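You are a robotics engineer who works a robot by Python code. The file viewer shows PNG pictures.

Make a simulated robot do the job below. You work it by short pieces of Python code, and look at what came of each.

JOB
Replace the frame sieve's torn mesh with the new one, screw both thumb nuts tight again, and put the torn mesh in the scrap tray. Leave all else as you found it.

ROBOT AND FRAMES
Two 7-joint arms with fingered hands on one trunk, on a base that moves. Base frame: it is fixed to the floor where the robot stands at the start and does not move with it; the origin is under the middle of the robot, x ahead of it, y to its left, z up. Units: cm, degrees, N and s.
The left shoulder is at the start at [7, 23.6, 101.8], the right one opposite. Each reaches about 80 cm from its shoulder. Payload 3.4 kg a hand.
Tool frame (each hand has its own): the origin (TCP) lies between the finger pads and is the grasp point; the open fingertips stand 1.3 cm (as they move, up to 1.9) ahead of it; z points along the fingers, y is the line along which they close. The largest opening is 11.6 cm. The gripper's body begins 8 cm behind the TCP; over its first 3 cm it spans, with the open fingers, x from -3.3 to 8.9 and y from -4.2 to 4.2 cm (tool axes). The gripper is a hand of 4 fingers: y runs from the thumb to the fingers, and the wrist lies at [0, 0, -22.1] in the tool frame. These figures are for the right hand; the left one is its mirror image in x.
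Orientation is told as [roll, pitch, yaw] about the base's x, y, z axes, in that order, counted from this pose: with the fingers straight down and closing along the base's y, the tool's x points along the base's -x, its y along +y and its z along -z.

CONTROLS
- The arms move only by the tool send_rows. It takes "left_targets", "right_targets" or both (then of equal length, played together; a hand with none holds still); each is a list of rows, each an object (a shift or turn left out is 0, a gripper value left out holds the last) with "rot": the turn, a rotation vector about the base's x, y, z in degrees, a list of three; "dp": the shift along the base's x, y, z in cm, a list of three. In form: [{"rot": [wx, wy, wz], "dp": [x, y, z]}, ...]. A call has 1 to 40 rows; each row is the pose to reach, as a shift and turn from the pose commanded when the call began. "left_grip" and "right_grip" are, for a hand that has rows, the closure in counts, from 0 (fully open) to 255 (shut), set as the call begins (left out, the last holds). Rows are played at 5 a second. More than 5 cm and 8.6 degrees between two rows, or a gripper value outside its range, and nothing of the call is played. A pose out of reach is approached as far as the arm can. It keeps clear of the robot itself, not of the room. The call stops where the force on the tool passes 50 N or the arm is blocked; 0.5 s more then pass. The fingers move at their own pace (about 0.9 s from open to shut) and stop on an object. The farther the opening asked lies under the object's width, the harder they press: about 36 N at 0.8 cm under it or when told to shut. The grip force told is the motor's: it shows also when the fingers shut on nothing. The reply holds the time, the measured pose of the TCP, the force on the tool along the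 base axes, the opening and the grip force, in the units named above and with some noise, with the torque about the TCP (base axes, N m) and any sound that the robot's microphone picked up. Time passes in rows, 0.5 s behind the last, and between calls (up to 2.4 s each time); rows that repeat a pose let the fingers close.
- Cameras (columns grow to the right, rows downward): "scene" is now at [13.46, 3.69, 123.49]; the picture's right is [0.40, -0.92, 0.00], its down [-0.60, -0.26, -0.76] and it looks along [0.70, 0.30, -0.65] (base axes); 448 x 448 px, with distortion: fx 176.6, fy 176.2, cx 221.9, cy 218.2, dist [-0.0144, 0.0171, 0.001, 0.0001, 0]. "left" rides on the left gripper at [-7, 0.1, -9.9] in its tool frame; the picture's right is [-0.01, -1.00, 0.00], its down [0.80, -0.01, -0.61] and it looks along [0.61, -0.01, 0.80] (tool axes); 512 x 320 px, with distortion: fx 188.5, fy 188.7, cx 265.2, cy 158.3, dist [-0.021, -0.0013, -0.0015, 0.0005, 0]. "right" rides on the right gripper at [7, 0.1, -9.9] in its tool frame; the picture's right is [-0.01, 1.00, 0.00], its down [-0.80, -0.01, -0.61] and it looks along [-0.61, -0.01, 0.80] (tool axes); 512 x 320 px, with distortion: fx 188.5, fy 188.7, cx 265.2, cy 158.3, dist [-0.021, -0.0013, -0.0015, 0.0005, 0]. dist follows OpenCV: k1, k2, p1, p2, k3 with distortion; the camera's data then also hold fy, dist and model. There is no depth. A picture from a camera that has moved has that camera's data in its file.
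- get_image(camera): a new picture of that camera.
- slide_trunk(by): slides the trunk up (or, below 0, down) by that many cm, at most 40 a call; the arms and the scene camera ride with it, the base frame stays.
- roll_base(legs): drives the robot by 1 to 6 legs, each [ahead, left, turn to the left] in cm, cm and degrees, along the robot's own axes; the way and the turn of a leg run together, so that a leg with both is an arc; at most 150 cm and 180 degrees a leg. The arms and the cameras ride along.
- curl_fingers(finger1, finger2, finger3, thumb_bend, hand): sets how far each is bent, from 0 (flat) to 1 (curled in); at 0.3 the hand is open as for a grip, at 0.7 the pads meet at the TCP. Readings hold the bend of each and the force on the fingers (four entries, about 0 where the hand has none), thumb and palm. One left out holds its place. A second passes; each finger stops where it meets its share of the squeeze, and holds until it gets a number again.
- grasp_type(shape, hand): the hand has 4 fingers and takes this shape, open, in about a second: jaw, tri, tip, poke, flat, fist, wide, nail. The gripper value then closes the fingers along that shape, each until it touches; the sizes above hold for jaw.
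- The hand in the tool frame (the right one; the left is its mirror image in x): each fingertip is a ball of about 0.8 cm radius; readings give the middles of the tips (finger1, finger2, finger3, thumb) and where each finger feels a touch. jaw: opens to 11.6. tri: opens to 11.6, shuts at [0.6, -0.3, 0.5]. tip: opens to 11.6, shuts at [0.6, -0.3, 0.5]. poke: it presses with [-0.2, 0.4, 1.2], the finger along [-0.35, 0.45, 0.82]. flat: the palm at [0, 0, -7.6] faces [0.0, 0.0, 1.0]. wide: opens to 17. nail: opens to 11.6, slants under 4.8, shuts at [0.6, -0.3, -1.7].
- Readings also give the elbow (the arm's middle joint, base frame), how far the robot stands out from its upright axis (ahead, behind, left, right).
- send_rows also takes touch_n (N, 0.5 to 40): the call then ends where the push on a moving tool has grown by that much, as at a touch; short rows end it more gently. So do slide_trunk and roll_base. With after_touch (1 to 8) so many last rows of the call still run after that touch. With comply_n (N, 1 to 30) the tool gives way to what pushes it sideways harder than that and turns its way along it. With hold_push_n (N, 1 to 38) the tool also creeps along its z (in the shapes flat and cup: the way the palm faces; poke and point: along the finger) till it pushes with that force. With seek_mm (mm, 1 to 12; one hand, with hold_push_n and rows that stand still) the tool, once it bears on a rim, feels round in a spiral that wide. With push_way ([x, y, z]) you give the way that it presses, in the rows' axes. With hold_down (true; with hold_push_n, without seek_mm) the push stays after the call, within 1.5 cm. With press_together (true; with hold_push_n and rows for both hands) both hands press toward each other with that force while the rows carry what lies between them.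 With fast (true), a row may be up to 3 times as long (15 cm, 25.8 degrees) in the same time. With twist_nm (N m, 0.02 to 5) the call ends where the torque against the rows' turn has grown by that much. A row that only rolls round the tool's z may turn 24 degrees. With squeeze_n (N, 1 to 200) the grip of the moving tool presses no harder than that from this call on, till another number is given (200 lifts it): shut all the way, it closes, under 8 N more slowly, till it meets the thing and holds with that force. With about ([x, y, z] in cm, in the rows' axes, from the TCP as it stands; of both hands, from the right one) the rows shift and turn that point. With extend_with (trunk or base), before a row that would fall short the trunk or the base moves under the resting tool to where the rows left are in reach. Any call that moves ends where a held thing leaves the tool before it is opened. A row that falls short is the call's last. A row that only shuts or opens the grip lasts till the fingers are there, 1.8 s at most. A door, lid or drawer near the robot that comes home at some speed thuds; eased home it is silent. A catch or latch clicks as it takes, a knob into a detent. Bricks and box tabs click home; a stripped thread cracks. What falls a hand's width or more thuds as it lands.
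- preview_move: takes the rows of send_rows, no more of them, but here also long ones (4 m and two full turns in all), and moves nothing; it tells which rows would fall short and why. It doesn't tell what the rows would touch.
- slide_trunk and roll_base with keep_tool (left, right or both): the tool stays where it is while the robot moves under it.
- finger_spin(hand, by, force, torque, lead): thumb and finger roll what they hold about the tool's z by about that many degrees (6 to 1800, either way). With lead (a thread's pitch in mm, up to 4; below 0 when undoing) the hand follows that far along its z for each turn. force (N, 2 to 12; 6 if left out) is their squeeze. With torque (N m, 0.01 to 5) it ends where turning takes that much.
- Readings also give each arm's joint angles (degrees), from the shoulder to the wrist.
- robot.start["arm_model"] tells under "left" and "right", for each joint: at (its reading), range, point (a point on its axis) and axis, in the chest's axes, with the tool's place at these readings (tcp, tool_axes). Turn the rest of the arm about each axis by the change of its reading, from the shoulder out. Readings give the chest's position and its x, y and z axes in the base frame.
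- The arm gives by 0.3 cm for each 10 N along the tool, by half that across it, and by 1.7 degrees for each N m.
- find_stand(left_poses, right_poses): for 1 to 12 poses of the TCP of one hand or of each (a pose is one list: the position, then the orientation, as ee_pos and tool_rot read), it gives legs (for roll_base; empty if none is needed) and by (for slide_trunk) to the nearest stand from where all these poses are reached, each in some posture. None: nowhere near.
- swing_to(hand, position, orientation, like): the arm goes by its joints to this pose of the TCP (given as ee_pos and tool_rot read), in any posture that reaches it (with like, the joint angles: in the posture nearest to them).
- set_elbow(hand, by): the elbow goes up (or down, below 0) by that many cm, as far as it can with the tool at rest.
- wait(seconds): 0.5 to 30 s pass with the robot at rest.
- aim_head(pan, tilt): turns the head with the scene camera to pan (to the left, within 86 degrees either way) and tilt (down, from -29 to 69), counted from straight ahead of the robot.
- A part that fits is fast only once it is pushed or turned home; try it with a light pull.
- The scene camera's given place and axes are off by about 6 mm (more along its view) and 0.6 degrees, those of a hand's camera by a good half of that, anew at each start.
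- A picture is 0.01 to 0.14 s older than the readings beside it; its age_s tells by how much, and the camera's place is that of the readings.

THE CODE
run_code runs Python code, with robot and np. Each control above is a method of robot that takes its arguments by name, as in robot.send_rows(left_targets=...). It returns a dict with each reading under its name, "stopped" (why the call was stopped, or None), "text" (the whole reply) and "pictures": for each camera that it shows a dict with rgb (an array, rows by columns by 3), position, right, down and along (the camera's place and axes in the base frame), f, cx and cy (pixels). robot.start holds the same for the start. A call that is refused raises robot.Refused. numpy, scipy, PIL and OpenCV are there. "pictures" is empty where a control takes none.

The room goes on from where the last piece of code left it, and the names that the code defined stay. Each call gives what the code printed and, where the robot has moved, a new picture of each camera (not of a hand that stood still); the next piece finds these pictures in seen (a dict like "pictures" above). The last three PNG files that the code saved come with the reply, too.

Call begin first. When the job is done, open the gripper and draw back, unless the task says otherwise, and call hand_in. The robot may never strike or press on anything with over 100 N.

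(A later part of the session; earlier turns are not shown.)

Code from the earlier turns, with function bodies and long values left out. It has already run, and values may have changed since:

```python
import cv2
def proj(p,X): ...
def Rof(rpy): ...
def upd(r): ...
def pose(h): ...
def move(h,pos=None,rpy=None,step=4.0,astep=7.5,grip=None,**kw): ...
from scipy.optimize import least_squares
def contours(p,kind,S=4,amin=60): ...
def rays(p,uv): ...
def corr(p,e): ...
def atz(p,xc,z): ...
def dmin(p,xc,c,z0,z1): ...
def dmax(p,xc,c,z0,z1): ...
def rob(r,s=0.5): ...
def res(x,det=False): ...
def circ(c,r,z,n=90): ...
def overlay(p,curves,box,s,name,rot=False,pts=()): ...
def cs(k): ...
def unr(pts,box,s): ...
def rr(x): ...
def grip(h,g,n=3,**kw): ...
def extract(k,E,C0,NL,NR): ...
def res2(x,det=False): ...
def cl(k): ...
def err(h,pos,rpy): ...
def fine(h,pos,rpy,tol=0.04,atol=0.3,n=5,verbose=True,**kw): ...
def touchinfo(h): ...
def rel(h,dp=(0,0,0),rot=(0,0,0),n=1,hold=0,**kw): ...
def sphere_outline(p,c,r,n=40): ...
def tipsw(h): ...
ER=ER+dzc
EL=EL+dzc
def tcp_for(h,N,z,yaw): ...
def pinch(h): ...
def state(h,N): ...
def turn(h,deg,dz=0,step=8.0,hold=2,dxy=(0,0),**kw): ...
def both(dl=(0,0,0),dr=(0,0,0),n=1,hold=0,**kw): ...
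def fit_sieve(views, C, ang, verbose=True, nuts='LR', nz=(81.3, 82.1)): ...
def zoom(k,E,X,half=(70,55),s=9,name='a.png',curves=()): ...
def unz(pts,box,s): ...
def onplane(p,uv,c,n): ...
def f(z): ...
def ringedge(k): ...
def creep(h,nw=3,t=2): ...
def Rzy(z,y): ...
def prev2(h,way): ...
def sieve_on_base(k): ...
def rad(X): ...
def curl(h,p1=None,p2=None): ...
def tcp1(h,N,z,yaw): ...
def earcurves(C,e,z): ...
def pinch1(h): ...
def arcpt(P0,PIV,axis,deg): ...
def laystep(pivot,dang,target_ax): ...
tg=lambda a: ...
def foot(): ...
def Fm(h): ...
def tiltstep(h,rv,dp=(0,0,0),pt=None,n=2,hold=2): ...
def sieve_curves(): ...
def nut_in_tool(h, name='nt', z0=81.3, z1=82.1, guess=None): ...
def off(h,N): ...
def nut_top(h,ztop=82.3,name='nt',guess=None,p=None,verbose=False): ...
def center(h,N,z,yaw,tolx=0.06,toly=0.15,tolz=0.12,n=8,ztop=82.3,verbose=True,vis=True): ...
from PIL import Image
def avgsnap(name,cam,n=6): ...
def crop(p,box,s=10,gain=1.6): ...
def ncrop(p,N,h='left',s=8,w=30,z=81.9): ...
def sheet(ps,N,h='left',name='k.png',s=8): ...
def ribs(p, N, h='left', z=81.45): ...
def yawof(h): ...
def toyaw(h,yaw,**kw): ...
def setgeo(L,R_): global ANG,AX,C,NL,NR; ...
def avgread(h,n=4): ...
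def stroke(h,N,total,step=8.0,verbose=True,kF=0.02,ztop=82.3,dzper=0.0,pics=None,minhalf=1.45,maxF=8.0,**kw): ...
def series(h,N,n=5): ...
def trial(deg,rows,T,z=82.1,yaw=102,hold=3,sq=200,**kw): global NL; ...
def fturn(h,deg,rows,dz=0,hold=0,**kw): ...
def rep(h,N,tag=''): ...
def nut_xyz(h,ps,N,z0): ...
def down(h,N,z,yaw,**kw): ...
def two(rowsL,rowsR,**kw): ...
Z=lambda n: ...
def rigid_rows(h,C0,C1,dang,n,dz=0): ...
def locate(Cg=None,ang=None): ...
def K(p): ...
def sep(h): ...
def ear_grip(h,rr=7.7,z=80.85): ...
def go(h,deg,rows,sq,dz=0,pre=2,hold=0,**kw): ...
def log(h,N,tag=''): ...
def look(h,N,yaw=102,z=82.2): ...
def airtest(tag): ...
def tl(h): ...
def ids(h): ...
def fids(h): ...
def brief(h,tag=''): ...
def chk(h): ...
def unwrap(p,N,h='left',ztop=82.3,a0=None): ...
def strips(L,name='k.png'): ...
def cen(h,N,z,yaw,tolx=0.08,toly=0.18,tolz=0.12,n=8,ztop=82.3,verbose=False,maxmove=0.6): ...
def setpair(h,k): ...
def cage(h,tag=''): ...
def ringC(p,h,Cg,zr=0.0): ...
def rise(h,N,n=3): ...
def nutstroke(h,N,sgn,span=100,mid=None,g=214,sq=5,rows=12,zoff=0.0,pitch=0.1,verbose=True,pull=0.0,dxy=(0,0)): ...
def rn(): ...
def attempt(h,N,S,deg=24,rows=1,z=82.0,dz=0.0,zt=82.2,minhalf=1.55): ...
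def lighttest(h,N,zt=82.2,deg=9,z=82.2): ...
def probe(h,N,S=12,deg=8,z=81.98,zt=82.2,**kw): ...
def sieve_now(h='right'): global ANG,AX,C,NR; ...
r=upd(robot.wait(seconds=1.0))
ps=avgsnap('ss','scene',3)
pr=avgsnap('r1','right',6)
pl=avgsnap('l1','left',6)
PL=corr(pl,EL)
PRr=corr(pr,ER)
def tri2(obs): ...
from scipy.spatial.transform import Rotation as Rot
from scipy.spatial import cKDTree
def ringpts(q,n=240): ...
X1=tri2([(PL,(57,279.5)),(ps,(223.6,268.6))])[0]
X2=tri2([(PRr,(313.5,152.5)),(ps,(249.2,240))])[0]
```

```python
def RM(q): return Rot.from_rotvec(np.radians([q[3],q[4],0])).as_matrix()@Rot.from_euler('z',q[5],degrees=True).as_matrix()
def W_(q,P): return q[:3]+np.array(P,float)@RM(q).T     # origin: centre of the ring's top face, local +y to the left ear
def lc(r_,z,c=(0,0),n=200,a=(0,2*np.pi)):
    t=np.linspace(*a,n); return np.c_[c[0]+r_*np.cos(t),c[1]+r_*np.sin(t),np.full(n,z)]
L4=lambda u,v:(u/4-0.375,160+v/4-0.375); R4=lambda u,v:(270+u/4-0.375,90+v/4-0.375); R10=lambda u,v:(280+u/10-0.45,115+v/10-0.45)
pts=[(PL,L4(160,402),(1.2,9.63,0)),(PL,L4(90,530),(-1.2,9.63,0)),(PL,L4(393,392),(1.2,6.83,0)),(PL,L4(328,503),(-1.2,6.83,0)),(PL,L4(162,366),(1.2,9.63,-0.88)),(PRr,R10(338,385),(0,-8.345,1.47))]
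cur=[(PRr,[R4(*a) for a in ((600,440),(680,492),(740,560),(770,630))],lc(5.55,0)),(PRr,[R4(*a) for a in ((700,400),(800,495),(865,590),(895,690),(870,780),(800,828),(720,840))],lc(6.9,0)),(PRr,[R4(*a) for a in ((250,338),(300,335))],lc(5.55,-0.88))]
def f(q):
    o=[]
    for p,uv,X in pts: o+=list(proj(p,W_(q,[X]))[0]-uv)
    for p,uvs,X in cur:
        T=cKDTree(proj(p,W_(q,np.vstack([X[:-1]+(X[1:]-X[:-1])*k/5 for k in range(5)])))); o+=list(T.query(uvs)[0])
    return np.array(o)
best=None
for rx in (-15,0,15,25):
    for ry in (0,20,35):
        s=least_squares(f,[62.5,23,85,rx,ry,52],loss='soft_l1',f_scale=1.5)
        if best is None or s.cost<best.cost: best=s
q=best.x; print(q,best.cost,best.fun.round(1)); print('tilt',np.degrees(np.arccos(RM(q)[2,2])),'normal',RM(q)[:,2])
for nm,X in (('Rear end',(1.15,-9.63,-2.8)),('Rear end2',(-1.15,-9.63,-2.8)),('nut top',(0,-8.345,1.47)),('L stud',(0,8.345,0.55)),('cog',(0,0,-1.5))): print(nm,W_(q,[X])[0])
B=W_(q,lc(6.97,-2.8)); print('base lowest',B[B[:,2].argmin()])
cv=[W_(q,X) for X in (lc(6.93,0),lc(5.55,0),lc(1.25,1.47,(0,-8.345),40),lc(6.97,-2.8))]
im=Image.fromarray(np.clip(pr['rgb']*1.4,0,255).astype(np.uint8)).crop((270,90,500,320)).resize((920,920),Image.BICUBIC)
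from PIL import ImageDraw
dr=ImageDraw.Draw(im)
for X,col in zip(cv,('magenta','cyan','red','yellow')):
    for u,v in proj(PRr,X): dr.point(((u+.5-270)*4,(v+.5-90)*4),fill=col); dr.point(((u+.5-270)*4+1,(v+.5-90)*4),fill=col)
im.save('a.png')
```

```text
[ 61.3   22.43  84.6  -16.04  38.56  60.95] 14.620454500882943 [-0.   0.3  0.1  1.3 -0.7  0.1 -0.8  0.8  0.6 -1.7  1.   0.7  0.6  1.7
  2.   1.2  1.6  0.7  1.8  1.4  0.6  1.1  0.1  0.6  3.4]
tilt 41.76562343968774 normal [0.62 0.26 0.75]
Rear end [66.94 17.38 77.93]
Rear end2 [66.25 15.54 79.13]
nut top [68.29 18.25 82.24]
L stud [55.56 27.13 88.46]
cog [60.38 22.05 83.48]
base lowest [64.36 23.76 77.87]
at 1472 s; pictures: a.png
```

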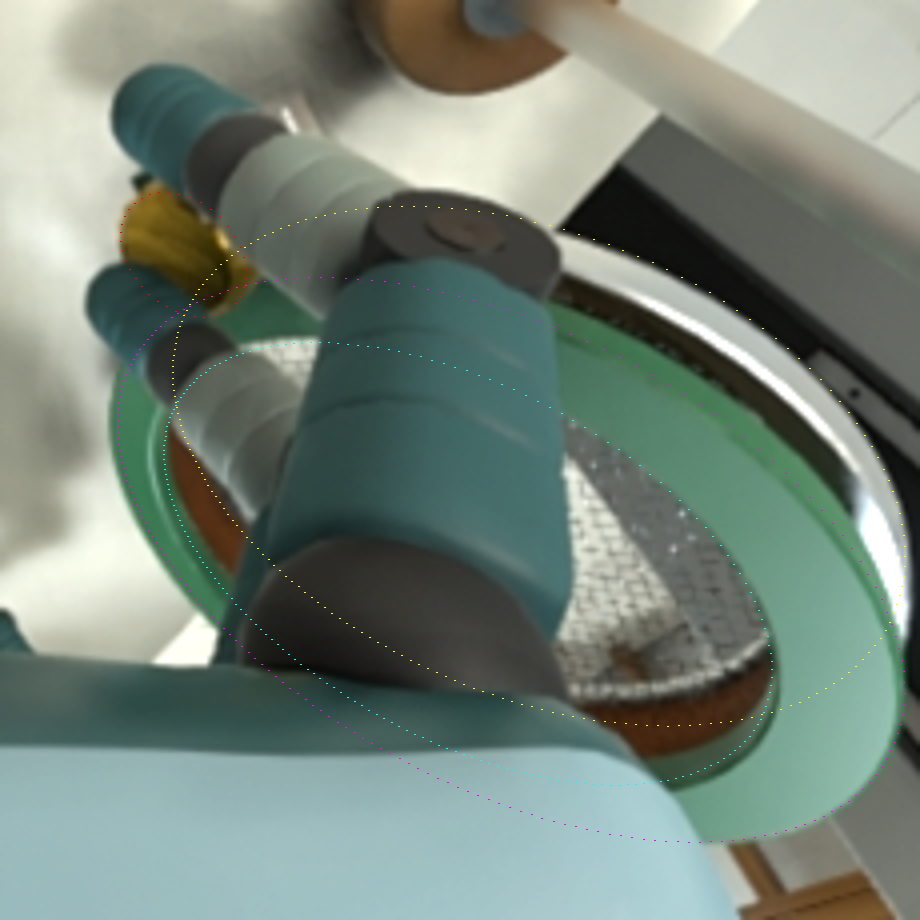

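```python
def boxpts(x,y,z,s=0.25):
    g=[np.linspace(a,b,max(2,int(abs(b-a)/s)+1)) for a,b in (x,y,z)]; return np.array(np.meshgrid(*g)).reshape(3,-1).T
RINGP=np.vstack([lc(r_,z,n=180) for r_ in (5.6,6.3,6.95) for z in (0,-0.44,-0.88,-1.93,-2.4,-2.8)])
EARP=np.vstack([boxpts((-1.2,1.2),(6.9,9.63),(-0.88,0)),boxpts((-1.15,1.15),(6.9,9.63),(-2.8,-1.93)),boxpts((-.3,.3),(8.05,8.65),(-1.9,0.55))])
def fingerpts(half):
    f=(half-0.45)/(2.8-0.45); J=np.array([[half,0.45],[1.56+f*(3.85-1.56),-0.51],[3.4+f*(5.7-3.4),-2.35],[3.5,-8.0]]); rad=[0.8,0.9,1.1]; P=[];Rr=[];I=[]
    for k,(sx,sy) in enumerate(((-1,1),(1,1),(1,-1),(-1,-1))):
        for j in range(3):
            for t in np.linspace(0,1,7):
                yz=J[j]*(1-t)+J[j+1]*t; P.append([sx*1.9,sy*yz[0],yz[1]]); Rr.append(rad[j]); I.append(k)
    return np.array(P),np.array(Rr),np.array(I)
def clear(T,rpy,half,tree):
    P,Rr,I=fingerpts(half); d=tree.query(T+P@Rof(rpy).T)[0]-Rr; return d.min()
def plan_cradle(q):
    tr=cKDTree(W_(q,RINGP)); te=cKDTree(W_(q,EARP)); a=RM(q)[:,1]; y0=np.degrees(np.arctan2(a[1],a[0])); out=[]
    for dy in (-20,-10,0,10,20,30):
        for rr in (8.0,8.4,8.8):
            for lat in (-0.6,-0.3,0,0.3,0.6):
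                B=W_(q,[(0,rr,-2.8)])[0]; yaw=y0+dy; B=B+lat*Rof([0,0,yaw])[:,1]
                for dz in np.arange(-3.2,0,0.1):
                    T=tcp_for('left',B,B[2]+dz,yaw)
                    if clear(T,[0,0,yaw],0.5,te)<0.05: break
                T0=T-[0,0,0.5]
                cl_=min(clear(T0,[0,0,yaw],h_,tr) for h_ in (0.5,1.5,2.5,3.5)); ce=min(clear(T0+[0,0,z],[0,0,yaw],3.5,t) for z in (0,1,2,3,4,5,6) for t in (tr,te))
                out.append((dy,rr,lat,round(dz,1),round(cl_,2),round(ce,2),T.round(2),round(yaw,1)))
    return out
setpair('left',2); out=plan_cradle(q)
print('ear axis',RM(q)[:,1],'lat',RM(q)[:,0])
for o in out:
    if o[4]>0.1 and o[5]>0.25 and o[3]>-3.1: print(o)
```

```text
ear axis [-0.73  0.55  0.41] lat [ 0.3   0.8  -0.52]
(-10, 8.8, -0.6, np.float64(-1.4), np.float64(0.34), np.float64(0.66), array([52.31, 28.32, 84.75]), np.float64(133.1))
(-10, 8.8, -0.3, np.float64(-3.0), np.float64(0.24), np.float64(0.42), array([52.09, 28.11, 83.15]), np.float64(133.1))
(0, 8.4, -0.6, np.float64(-1.3), np.float64(0.32), np.float64(0.71), array([52.3 , 27.92, 84.68]), np.float64(143.1))
(0, 8.4, -0.3, np.float64(-1.5), np.float64(0.28), np.float64(0.43), array([52.12, 27.68, 84.48]), np.float64(143.1))
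(0, 8.8, -0.6, np.float64(-1.3), np.float64(0.68), np.float64(0.71), array([52.01, 28.14, 84.85]), np.float64(143.1))
(0, 8.8, -0.3, np.float64(-1.5), np.float64(0.66), np.float64(0.43), array([51.83, 27.9 , 84.65]), np.float64(143.1))
(10, 8.0, -0.6, np.float64(-1.2), np.float64(0.25), np.float64(0.67), array([52.33, 27.48, 84.62]), np.float64(153.1))
(10, 8.4, -0.6, np.float64(-1.2), np.float64(0.58), np.float64(0.68), array([52.04, 27.7 , 84.78]), np.float64(153.1))
(10, 8.8, -0.6, np.float64(-1.2), np.float64(0.92), np.float64(0.78), array([51.75, 27.92, 84.95]), np.float64(153.1))
(10, 8.8, -0.3, np.float64(-1.4), np.float64(0.92), np.float64(0.5), array([51.61, 27.65, 84.75]), np.float64(153.1))
(20, 8.4, -0.6, np.float64(-1.4), np.float64(0.38), np.float64(0.71), array([51.82, 27.43, 84.58]), np.float64(163.1))
(20, 8.4, -0.3, np.float64(-1.4), np.float64(0.46), np.float64(0.53), array([51.73, 27.14, 84.58]), np.float64(163.1))
(20, 8.8, -0.6, np.float64(-1.4), np.float64(0.7), np.float64(1.02), array([51.53, 27.65, 84.75]), np.float64(163.1))
(20, 8.8, -0.3, np.float64(-1.4), np.float64(0.76), np.float64(0.76), array([51.44, 27.36, 84.75]), np.float64(163.1))
(20, 8.8, 0, np.float64(-1.8), np.float64(0.86), np.float64(0.57), array([51.35, 27.07, 84.35]), np.float64(163.1))
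(30, 8.8, -0.6, np.float64(-1.8), np.float64(0.21), np.float64(0.49), array([51.36, 27.35, 84.35]), np.float64(173.1))
(30, 8.8, -0.3, np.float64(-1.5), np.float64(0.21), np.float64(0.53), array([51.32, 27.05, 84.65]), np.float64(173.1))
(30, 8.8, 0, np.float64(-1.7), np.float64(0.27), np.float64(0.55), array([51.28, 26.75, 84.45]), np.float64(173.1))
(30, 8.8, 0.3, np.float64(-2.0), np.float64(0.32), np.float64(0.6), array([51.25, 26.45, 84.15]), np.float64(173.1))
at 1472 s; pictures: none, as the robot has not moved
```

```python
YC=153.0; TC=np.array([52.04,27.7,84.2])
print(prev2('left',[([66.1,36,94],[0,0,107]),([TC[0],TC[1],94],[0,0,YC]),(TC,[0,0,YC]),([53,30,81],[0,0,YC-10]),([64,37,80],[0,0,105])]))
r=move('left',[65,37.5,88],[0,0,107],step=1.5); r=move('left',[63,37.5,94],[0,0,120],step=1.5); print(r['right_finger forces'],r['right_ft_force'],r['right_ee_pos'])
grip('left',140,n=1,squeeze_n=8)
r=move('left',[TC[0],TC[1],93.5],[0,0,YC],step=1.5,astep=5); print(r['right_finger forces'],r['right_ft_force'],r['right_ee_pos'],r['left_ee_pos'])
pl=avgsnap('l1','left',4); pr=avgsnap('r1','right',4); PL=corr(pl,EL); PRr=corr(pr,ER)
def earlines(s):
    c=[(-1.2,6.83),(-1.2,9.63),(1.2,9.63),(1.2,6.83)]; P=[]
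    for z in (0,-0.88,-2.8):
        for (x0,y0),(x1,y1) in zip(c[:-1],c[1:]): P+= [(x0+(x1-x0)*t,s*(y0+(y1-y0)*t),z) for t in np.linspace(0,1,15)]
    return np.array(P)
def ovq(p,P,q,box,s,name,gain=1.4):
    im=Image.fromarray(np.clip(p['rgb']*gain,0,255).astype(np.uint8)).crop(box); im=im.resize((im.width*s,im.height*s),Image.BICUBIC); dr=ImageDraw.Draw(im)
    for X,col in zip((lc(6.93,0),lc(5.55,0),lc(1.25,1.47,(0,-8.345),40),earlines(1),earlines(-1),lc(0.3,0.55,(0,8.345),16)),('magenta','cyan','red','yellow','yellow','red')):
        for u,v in proj(P,W_(q,X)):
            x,y=(u+.5-box[0])*s,(v+.5-box[1])*s; dr.rectangle((x-.6,y-.6,x+.6,y+.6),fill=col)
    im.save(name)
ovq(pl,PL,q,(165,70,365,270),5,'a.png'); ovq(pr,PRr,q,(270,90,500,320),4,'b.png')
```

```text
every row is in reach
left fingertips at the last pose, as now bent (base frame): [[62.8, 38.6, 79.6], [63.7, 34.9, 79.5], [64.3, 35.0, 80.0], [63.4, 38.6, 80.0]]
[0.0, 41.4, 0.0, 0.0, 0.0, 0.0] [1.7, 0.6, 3.9] [71.88, 18.82, 82.69]
[0.1, 36.6, 0.0, 0.0, 0.1, 0.1] [1.2, 0.2, 4.1] [71.86, 18.8, 82.72] [51.94, 27.85, 93.65]
at 1479 s; pictures: scene, left, a.png, b.png
```

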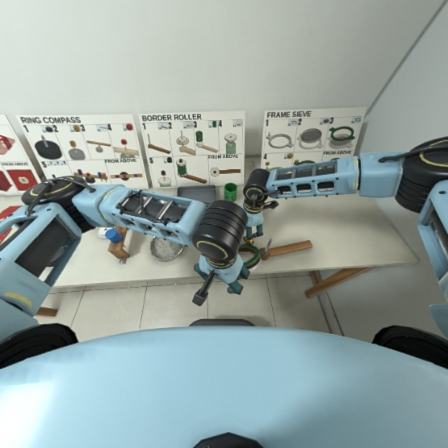

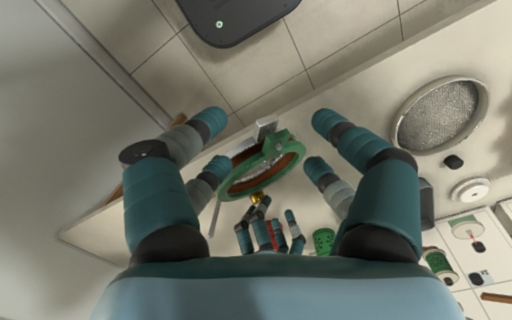

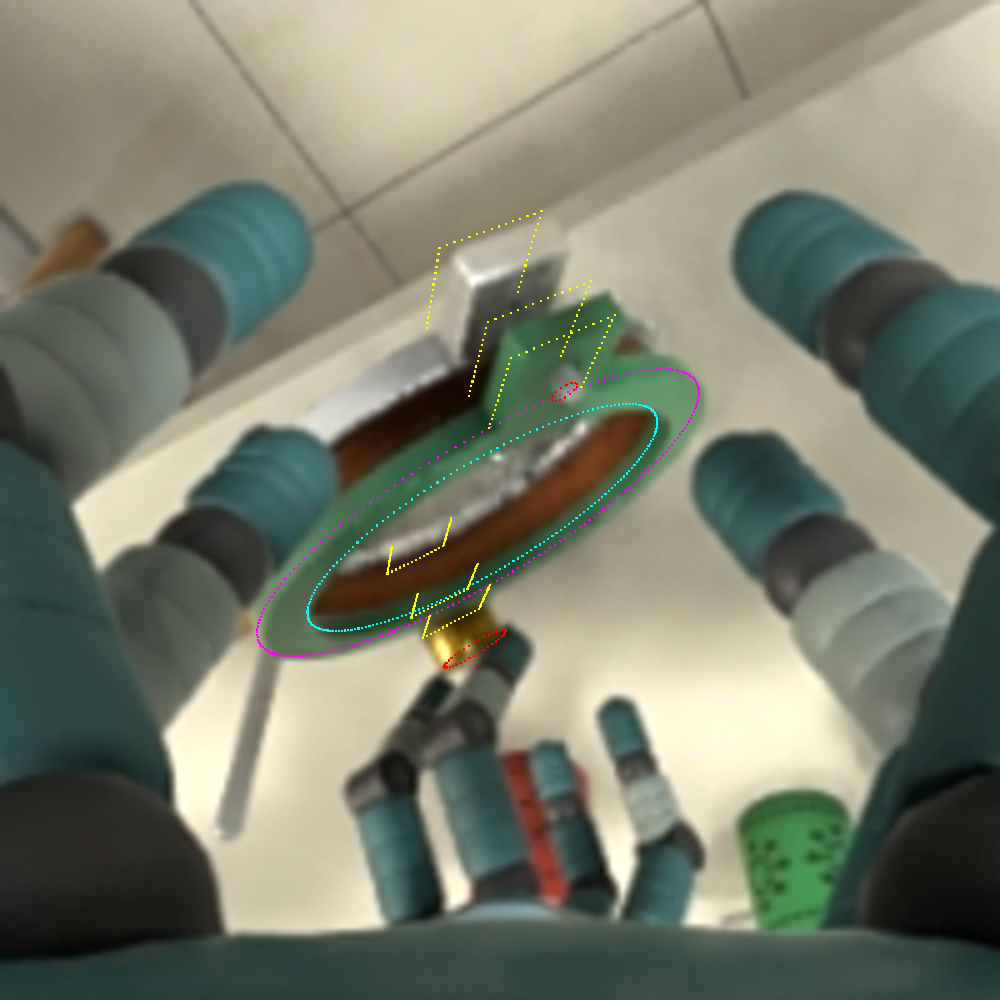

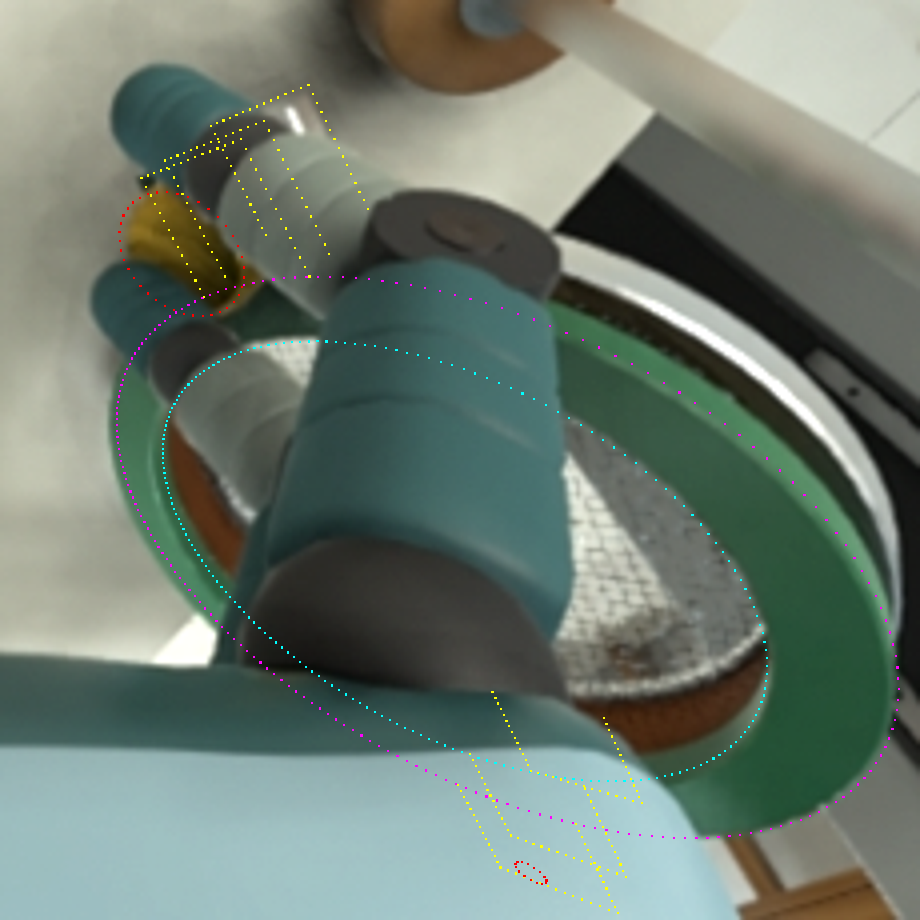

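```python
TC=TC-0.25*Rof([0,0,YC])[:,1]
fine('left',[TC[0],TC[1],93.5],[0,0,YC],tol=0.12,atol=0.7,n=3,verbose=False)
r=move('left',[TC[0],TC[1],88.0],[0,0,YC],step=1.0,touch_n=2.5); print(r['left_finger forces'],r['left_ee_pos'],r['right_finger forces'])
if not r['stopped']:
    r=move('left',TC,[0,0,YC],step=0.6,touch_n=2.5); print(r['left_finger forces'],r['left_ee_pos'],r['right_finger forces'],r['right_ft_force'])
pl=avgsnap('l1','left',4); PL=corr(pl,EL); ovq(pl,PL,q,(165,70,365,270),5,'a.png')
```

```text
[0.1, 0.0, 0.0, 0.0, 0.1, 0.0] [52.15, 27.9, 88.22] [0.0, 35.4, 0.0, 0.0, 0.1, 0.0]
[0.1, 0.0, 0.0, 0.0, 0.1, 0.0] [52.04, 28.06, 84.04] [0.0, 33.3, 0.1, 0.0, 0.0, 0.0] [0.4, -0.4, 4.7]
at 1486 s; pictures: scene, left, a.png
```

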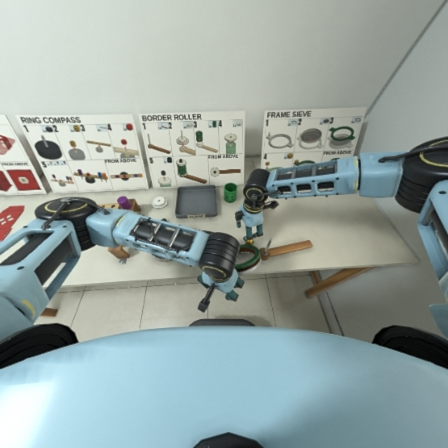

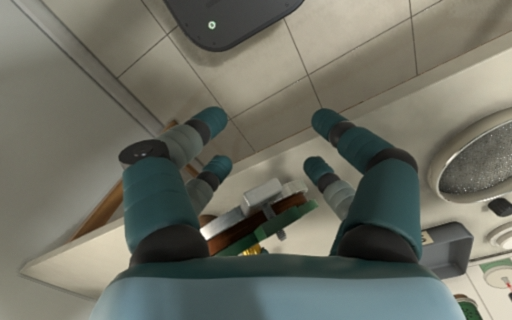

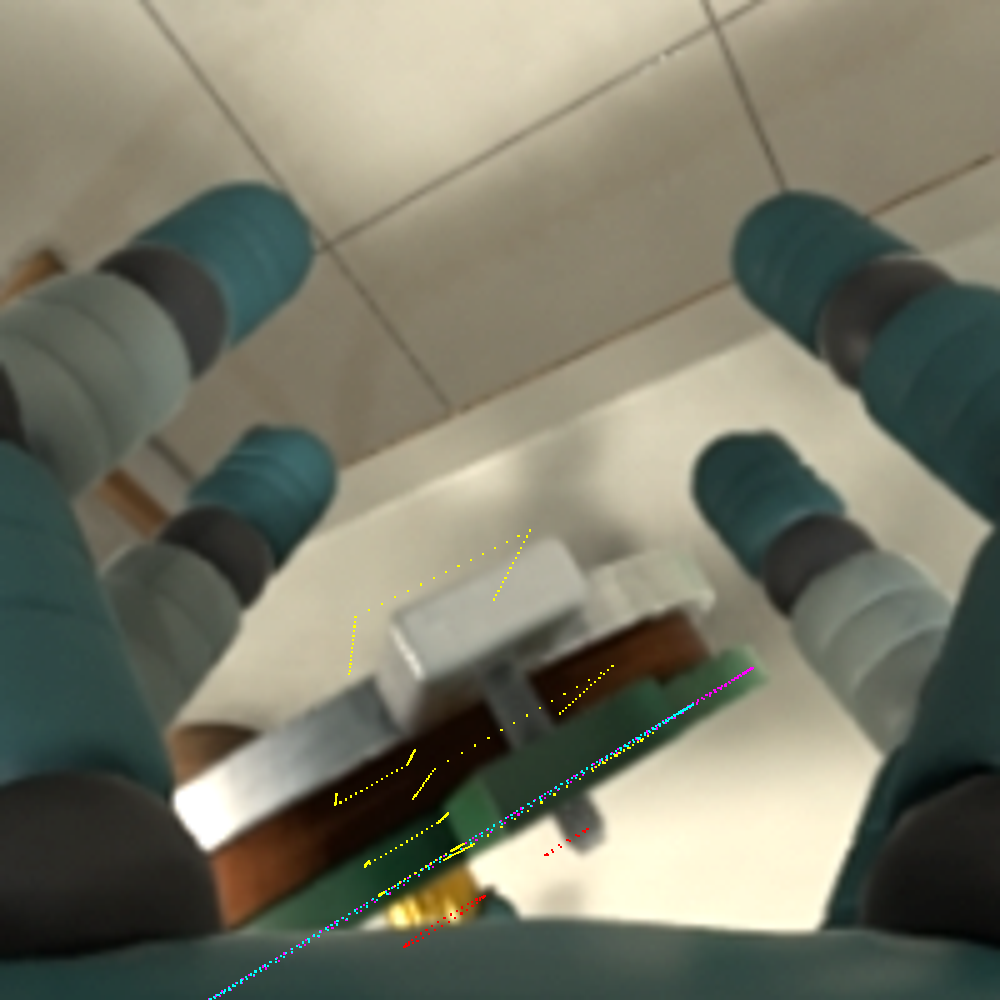

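```python
for g in (185,220,255):
    r=grip('left',g,n=2,squeeze_n=7); brief('left',f'g{g}'); print('    R',r['right_finger forces'],r['right_ft_force'])
r=grip('left',255,n=3,squeeze_n=16); brief('left','firm'); print('    R',r['right_finger forces'],r['right_ft_force'])
pl=avgsnap('l1','left',4); PL=corr(pl,EL); ovq(pl,PL,q,(165,70,365,270),5,'a.png')
```

```text
g185 w 3.14 motor 0.0 ff [0.0, 0.1, 0.0, 0.1] half 2.40 tz [0.47 0.39] other 2.41 Ft [ 0.3 -0.6  0. ] Tz 0.01 z 84.08 yaw 153.3 
    R [0.1, 37.3, 0.1, 0.1, 0.1, 0.0] [0.3, 0.1, 2.1]
g220 w 1.46 motor 0.0 ff [0.0, 0.1, 0.0, 0.0] half 1.51 tz [0.51 0.46] other 1.60 Ft [ 0.8  0.  -0.4] Tz 0.01 z 84.08 yaw 153.3 
    R [0.0, 35.4, 0.0, 0.0, 0.1, 0.1] [-0.4, -0.1, 2.9]
g255 w 0.0 motor 7.1 ff [0.1, 0.1, 0.5, 0.1] half 0.60 tz [0.39 0.37] other 0.59 Ft [0.2 0.2 0.5] Tz -0.01 z 84.07 yaw 153.3 
    R [0.1, 29.7, 0.0, 0.1, 0.1, 0.0] [-0.3, -0.6, 2.6]
firm w 0.0 motor 16.2 ff [0.1, 0.0, 0.4, 0.1] half 0.52 tz [0.45 0.44] other 0.52 Ft [0.9 0.2 0.4] Tz 0.01 z 84.07 yaw 153.3 
    R [0.0, 28.9, 0.1, 0.0, 0.0, 0.0] [0.1, -0.8, 3.5]
at 1490 s; pictures: scene, left, a.png
```

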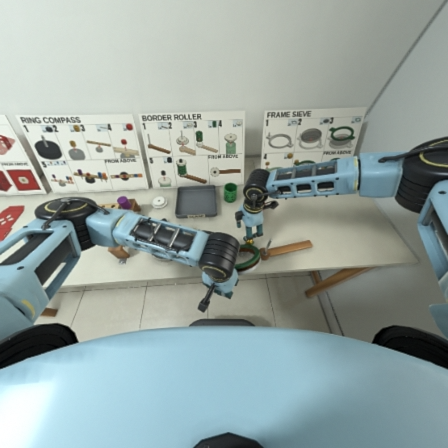

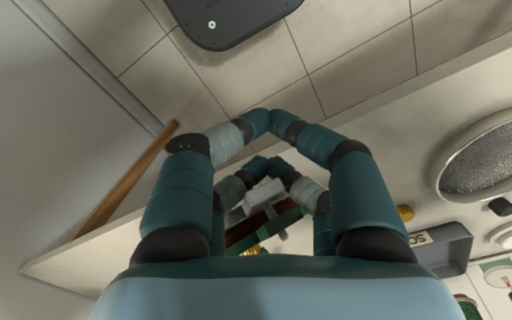

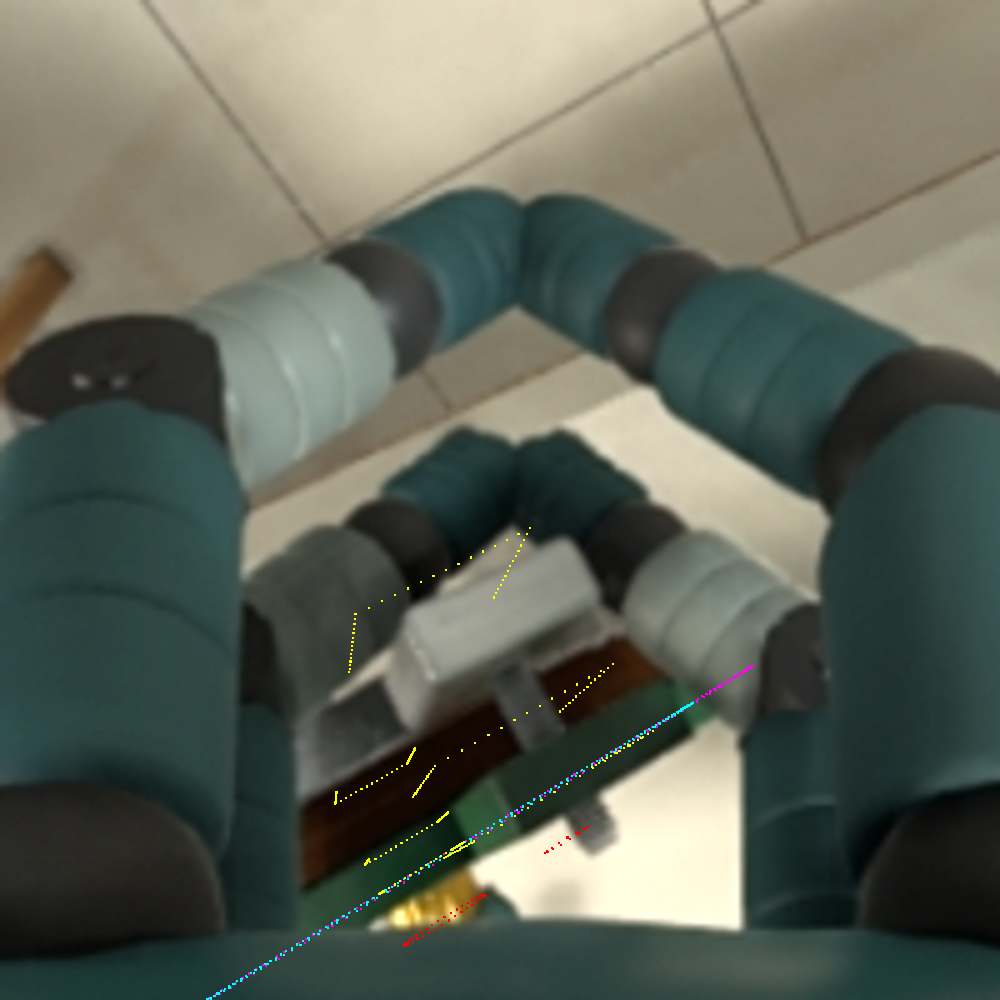

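```python
r=rel('left',dp=(0,0,0.3),n=1,hold=2); brief('left','up'); print('    R',r['right_finger forces'],r['right_ft_force'],r.get('left_mean force'))
for i in range(4):
    r=rel('right',dp=(0.1,0.05,0.25),n=1,hold=2); print(r['right_ee_pos'],r['right_finger forces'],r.get('right_mean force'),r['right_wrist_torque'],'| L',r['left_finger forces'],r.get('left_mean force'))
    if max(r['right_finger forces'])<0.5 or r['stopped']: break
pl=avgsnap('l1','left',3); PL=corr(pl,EL); ovq(pl,PL,q,(165,70,365,270),5,'a.png')
```

```text
up w 0.0 motor 16.2 ff [0.1, 0.0, 0.0, 0.1] half 0.52 tz [0.45 0.44] other 0.52 Ft [ 0.  -0.4  0.3] Tz -0.01 z 84.34 yaw 153.3 
    R [0.1, 28.1, 0.0, 0.1, 0.0, 0.1] [1.0, 0.4, 3.9] [0.37, -0.18, -0.56]
[71.95, 18.62, 82.65] [0.0, 11.9, 0.0, 0.0, 0.0, 0.0] [1.88, 0.42, 7.91] [0.04, 0.26, -0.01] | L [0.0, 0.0, 0.1, 0.1, 0.0, 0.0] [-0.38, -0.01, -0.46]
[72.06, 18.62, 82.76] [0.0, 24.3, 0.0, 0.0, 0.1, 0.0] [1.01, 0.97, 6.31] [0.07, 0.14, -0.01] | L [0.0, 0.1, 0.1, 0.1, 0.0, 0.0] [-0.3, 0.13, 0.24]
[72.07, 18.69, 82.81] [0.1, 34.9, 0.0, 0.0, 0.0, 0.0] [0.66, -0.5, 1.31] [0.07, -0.06, 0.0] | L [0.0, 0.2, 0.0, 0.0, 0.0, 0.0] [0.07, -0.19, -0.42]
[72.15, 18.83, 83.0] [0.0, 25.8, 0.0, 0.0, 0.0, 0.0] [0.13, 0.17, -2.09] [0.02, -0.14, 0.03] | L [0.0, 0.5, 0.4, 0.0, 0.0, 0.1] [-0.36, -0.04, -1.03]
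at 1494 s; pictures: scene, right, a.png
```

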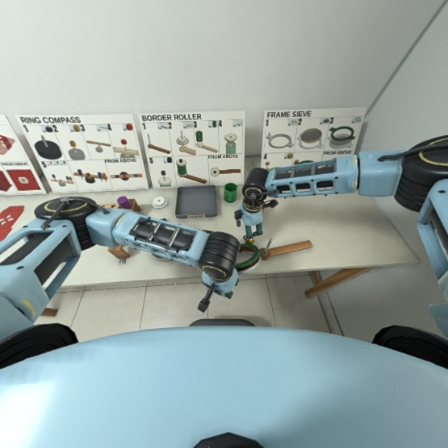

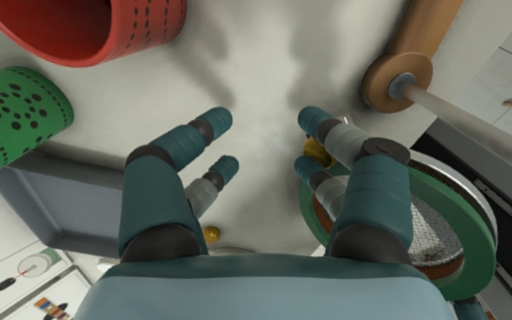

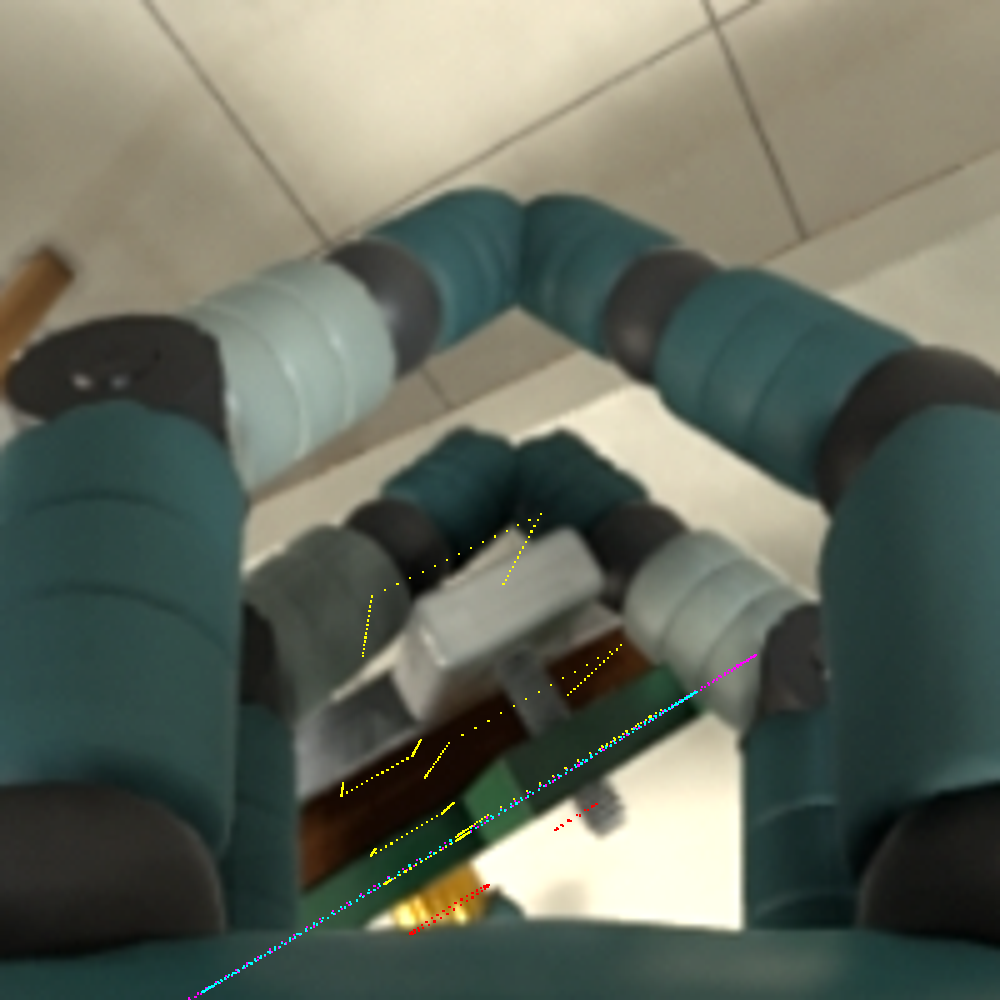

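```python
from scipy.spatial.transform import Slerp
r=rel('right',dp=(0,0,-0.15),n=1,hold=2); print(r['right_finger forces'],r.get('right_mean force'))
R0=RM(q); NT=W_(q,[(0,-8.345,1.47)])[0]
cp=tcp_for('left',[0,0],0,0)*0+pose('left')[0]+pose('left')[1]@np.array([1.9,0,-1.7]); loc0=R0.T@(cp-NT)+[0,-8.345,1.47]; print('cradle point in sieve frame',loc0)
R1=Rot.from_euler('z',16,degrees=True).as_matrix()@Rot.from_euler('x',11,degrees=True).as_matrix()
SL_=Slerp([0,1],Rot.from_matrix([R0,R1])); loc1=np.array([0,8.15,-2.6])
ALLP=np.vstack([RINGP,EARP,EARP*[1,-1,1]]); ALLP[:,2]=np.maximum(ALLP[:,2],-2.65)
def cradle_pose(f):
    Rm=SL_([f]).as_matrix()[0]; loc=loc0*(1-f)+loc1*f; cp=NT+Rm@(loc-[0,-8.345,1.47]); a=Rm[:,1]; yaw=np.degrees(np.arctan2(a[1],a[0]))+10*(1-f)
    low=(NT+(ALLP-[0,-8.345,1.47])@Rm.T)[:,2].min()
    return tcp_for('left',cp,cp[2]-1.7,yaw),yaw,low
for f_ in np.linspace(0,1,6): print(f_,cradle_pose(f_))
def swing(fs):
    for f_ in fs:
        T,yaw,low=cradle_pose(f_); r=move('left',T,[0,0,yaw],step=0.5,astep=3)
        print(round(f_,2),r['left_ee_pos'],'Lff',r['left_finger forces'][:5],'LF',r['left_ft_force'],'Rff',r['right_finger forces'][1],'RF',r['right_ft_force'],'RT',r['right_wrist_torque'])
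        if r['stopped'] or np.linalg.norm(r['left_ft_force'])>6 or r['right_finger forces'][1]>70: break
swing([0.07,0.14,0.21])
crop(avgsnap('l1','left',2),(165,70,365,270),s=4,gain=1.4).save('a.png')
```

```text
[0.0, 25.5, 0.0, 0.1, 0.1, 0.0] [-0.57, -0.37, -1.96]
cradle point in sieve frame [ 2.05  8.07 -6.44]
0.0 (array([53.28, 27.93, 81.35]), np.float64(153.14731572367214), np.float64(77.9925698755032))
0.2 (array([55.38, 30.07, 80.54]), np.float64(144.24789616981676), np.float64(77.77809653806183))
0.4 (array([57.74, 31.8 , 80.08]), np.float64(135.0407815106572), np.float64(77.77301024376055))
0.6000000000000001 (array([60.25, 33.1 , 79.96]), np.float64(125.55433227159337), np.float64(77.78445051348929))
0.8 (array([62.78, 33.97, 80.17]), np.float64(115.8461505904028), np.float64(77.83600495801133))
1.0 (array([65.23, 34.43, 80.69]), np.float64(106.0), np.float64(77.9545786262996))
0.07 [53.91, 28.58, 81.13] Lff [0.0, 1.6, 0.0, 0.0, 0.1] LF [-2.0, 0.8, 1.1] Rff 39.7 RF [0.8, -0.8, -1.1] RT [0.07, -0.15, 0.01]
0.14 [54.68, 29.58, 80.89] Lff [0.1, 4.0, 0.0, 0.0, 0.1] LF [-3.0, 1.4, 0.8] Rff 38.0 RF [2.1, -1.5, 2.3] RT [0.04, -0.05, 0.02]
0.21 [55.36, 30.1, 80.46] Lff [0.0, 8.6, 0.0, 0.1, 0.0] LF [-8.4, 2.7, 2.8] Rff 37.9 RF [5.6, -3.0, 0.1] RT [0.02, -0.1, 0.01]
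at 1499 s; pictures: scene, left, a.png
```

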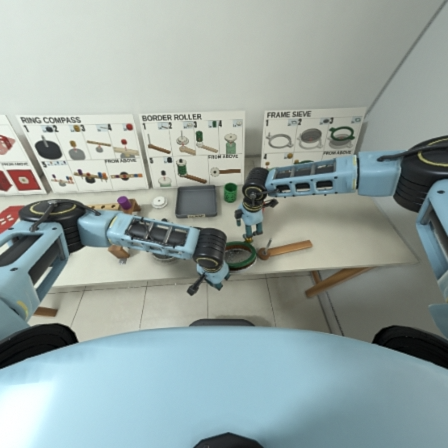

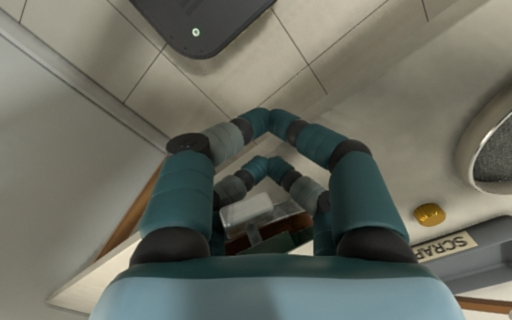

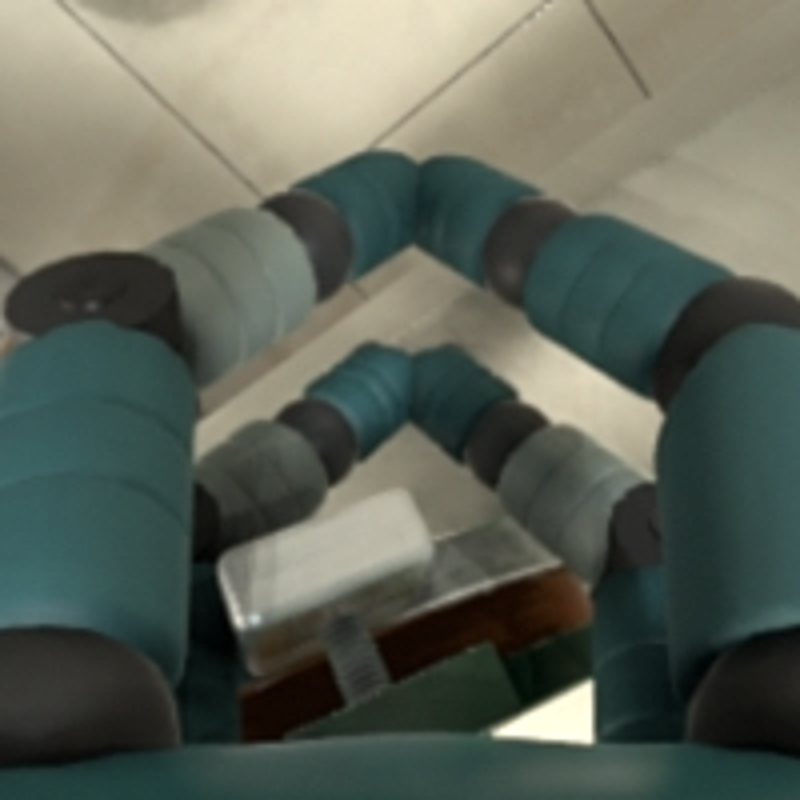

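```python
print('q',q,'NT',NT,'R0',R0.round(2).tolist(),'cp',cp)
r=rel('left',dp=(-0.6,0.25,0),n=2,hold=1); print(r['left_ee_pos'],r['left_finger forces'],r['left_ft_force'],r['right_finger forces'],r['right_ft_force'],r['right_wrist_torque'],r['right_ee_pos'])
pl=avgsnap('l1','left',3); pr=avgsnap('r1','right',3); PL=corr(pl,EL); PRr=corr(pr,ER)
ovq(pl,PL,q,(165,70,365,270),5,'a.png'); ovq(pr,PRr,q,(270,90,500,320),4,'b.png')
```

```text
q [ 61.3   22.43  84.6  -16.04  38.56  60.95] NT [68.29 18.25 82.24] R0 [[0.3, -0.73, 0.62], [0.8, 0.55, 0.26], [-0.52, 0.41, 0.75]] cp [52.09 26.83 82.06]
[54.89, 30.46, 80.4] [0.1, 2.3, 0.0, 0.0, 0.1, 0.0] [-2.1, 1.2, 0.8] [0.0, 45.9, 0.0, 0.1, 0.0, 0.1] [3.3, -0.9, 2.9] [0.04, -0.13, 0.01] [72.45, 18.93, 83.1]
at 1500 s; pictures: scene, left, a.png, b.png
```

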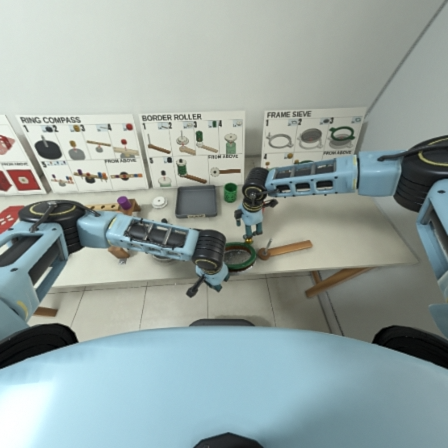

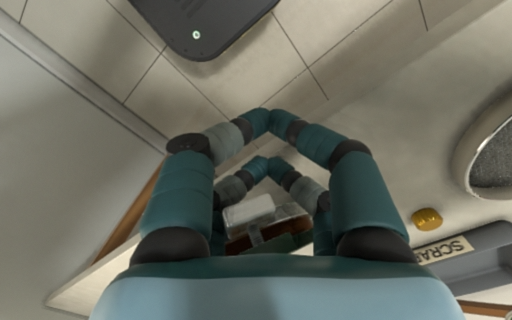

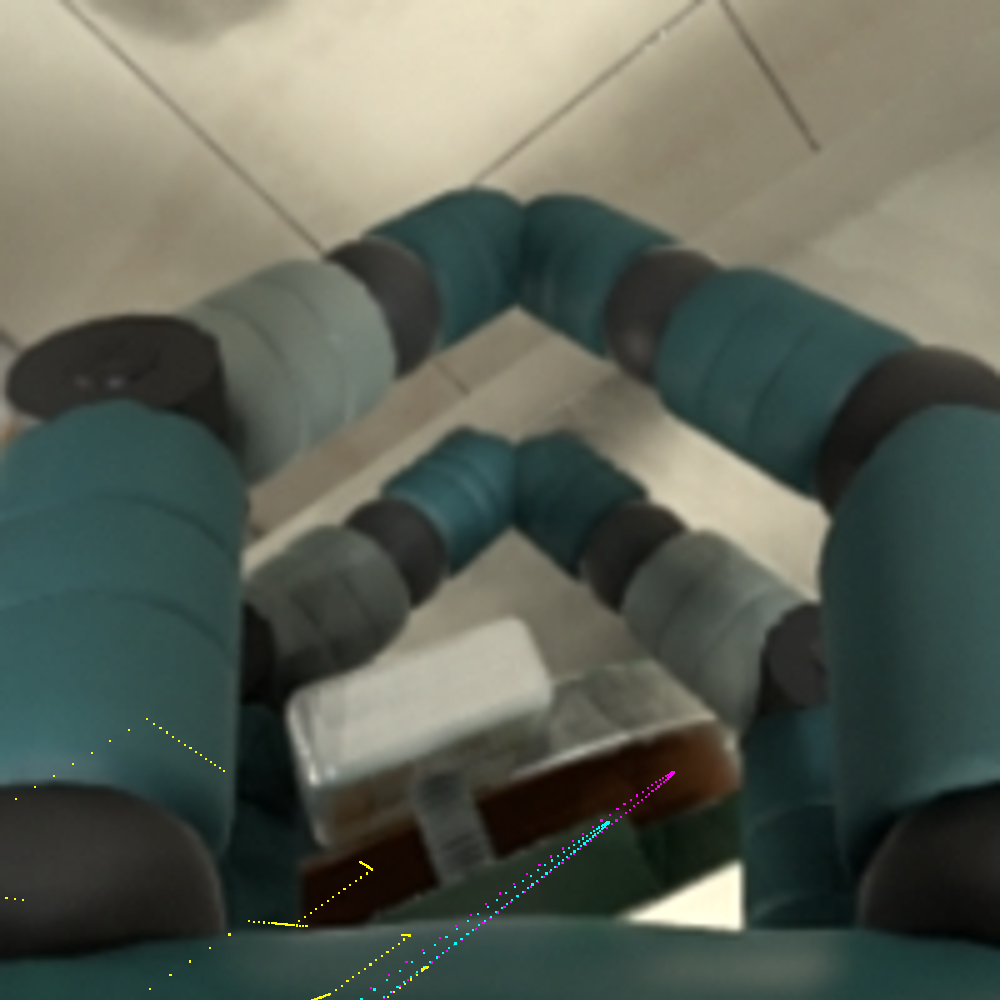

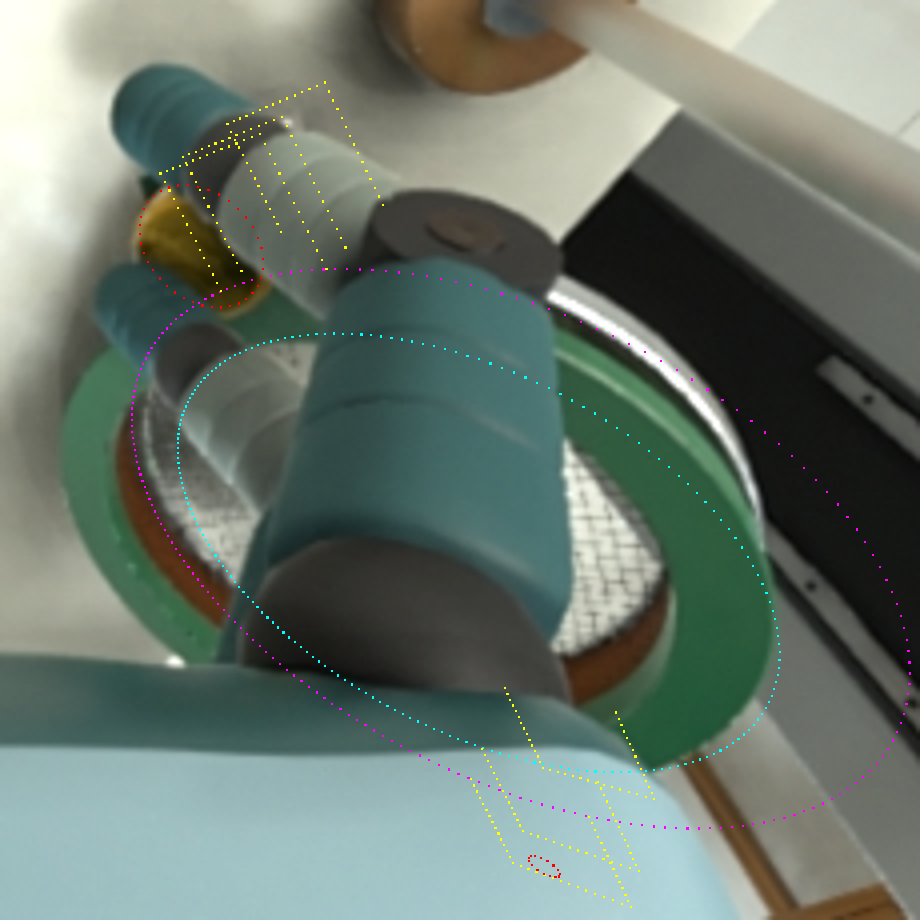

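```python
import types
used=set()
for k,v in list(globals().items()):
    if isinstance(v,types.FunctionType):
        def names(c):
            s=set(c.co_names)
            for x in c.co_consts:
                if isinstance(x,types.CodeType): s|=names(x)
            return s
        used|={n for n in names(v.__code__) if n in globals() and not isinstance(globals()[n],(types.FunctionType,types.ModuleType))}
print(sorted(used))
```

```text
['ALLP', 'ANG', 'AX', 'C', 'C0', 'Cc', 'D', 'EARP', 'EL', 'ER', 'KS', 'NL', 'NR', 'NT', 'PAIR', 'R0', 'RINGP', 'RISE', 'Rot', 'SC', 'SG', 'SL_', 'T', 'TP', 'TURN', 'U', 'V', 'ZE', 'ZR', 'axx', 'cKDTree', 'cur', 'keys', 'last', 'lk', 'loc0', 'loc1', 'o1', 'o2', 'pts', 'robot', 'x', 'x2']
at 1500 s; pictures: none, as the robot has not moved
```

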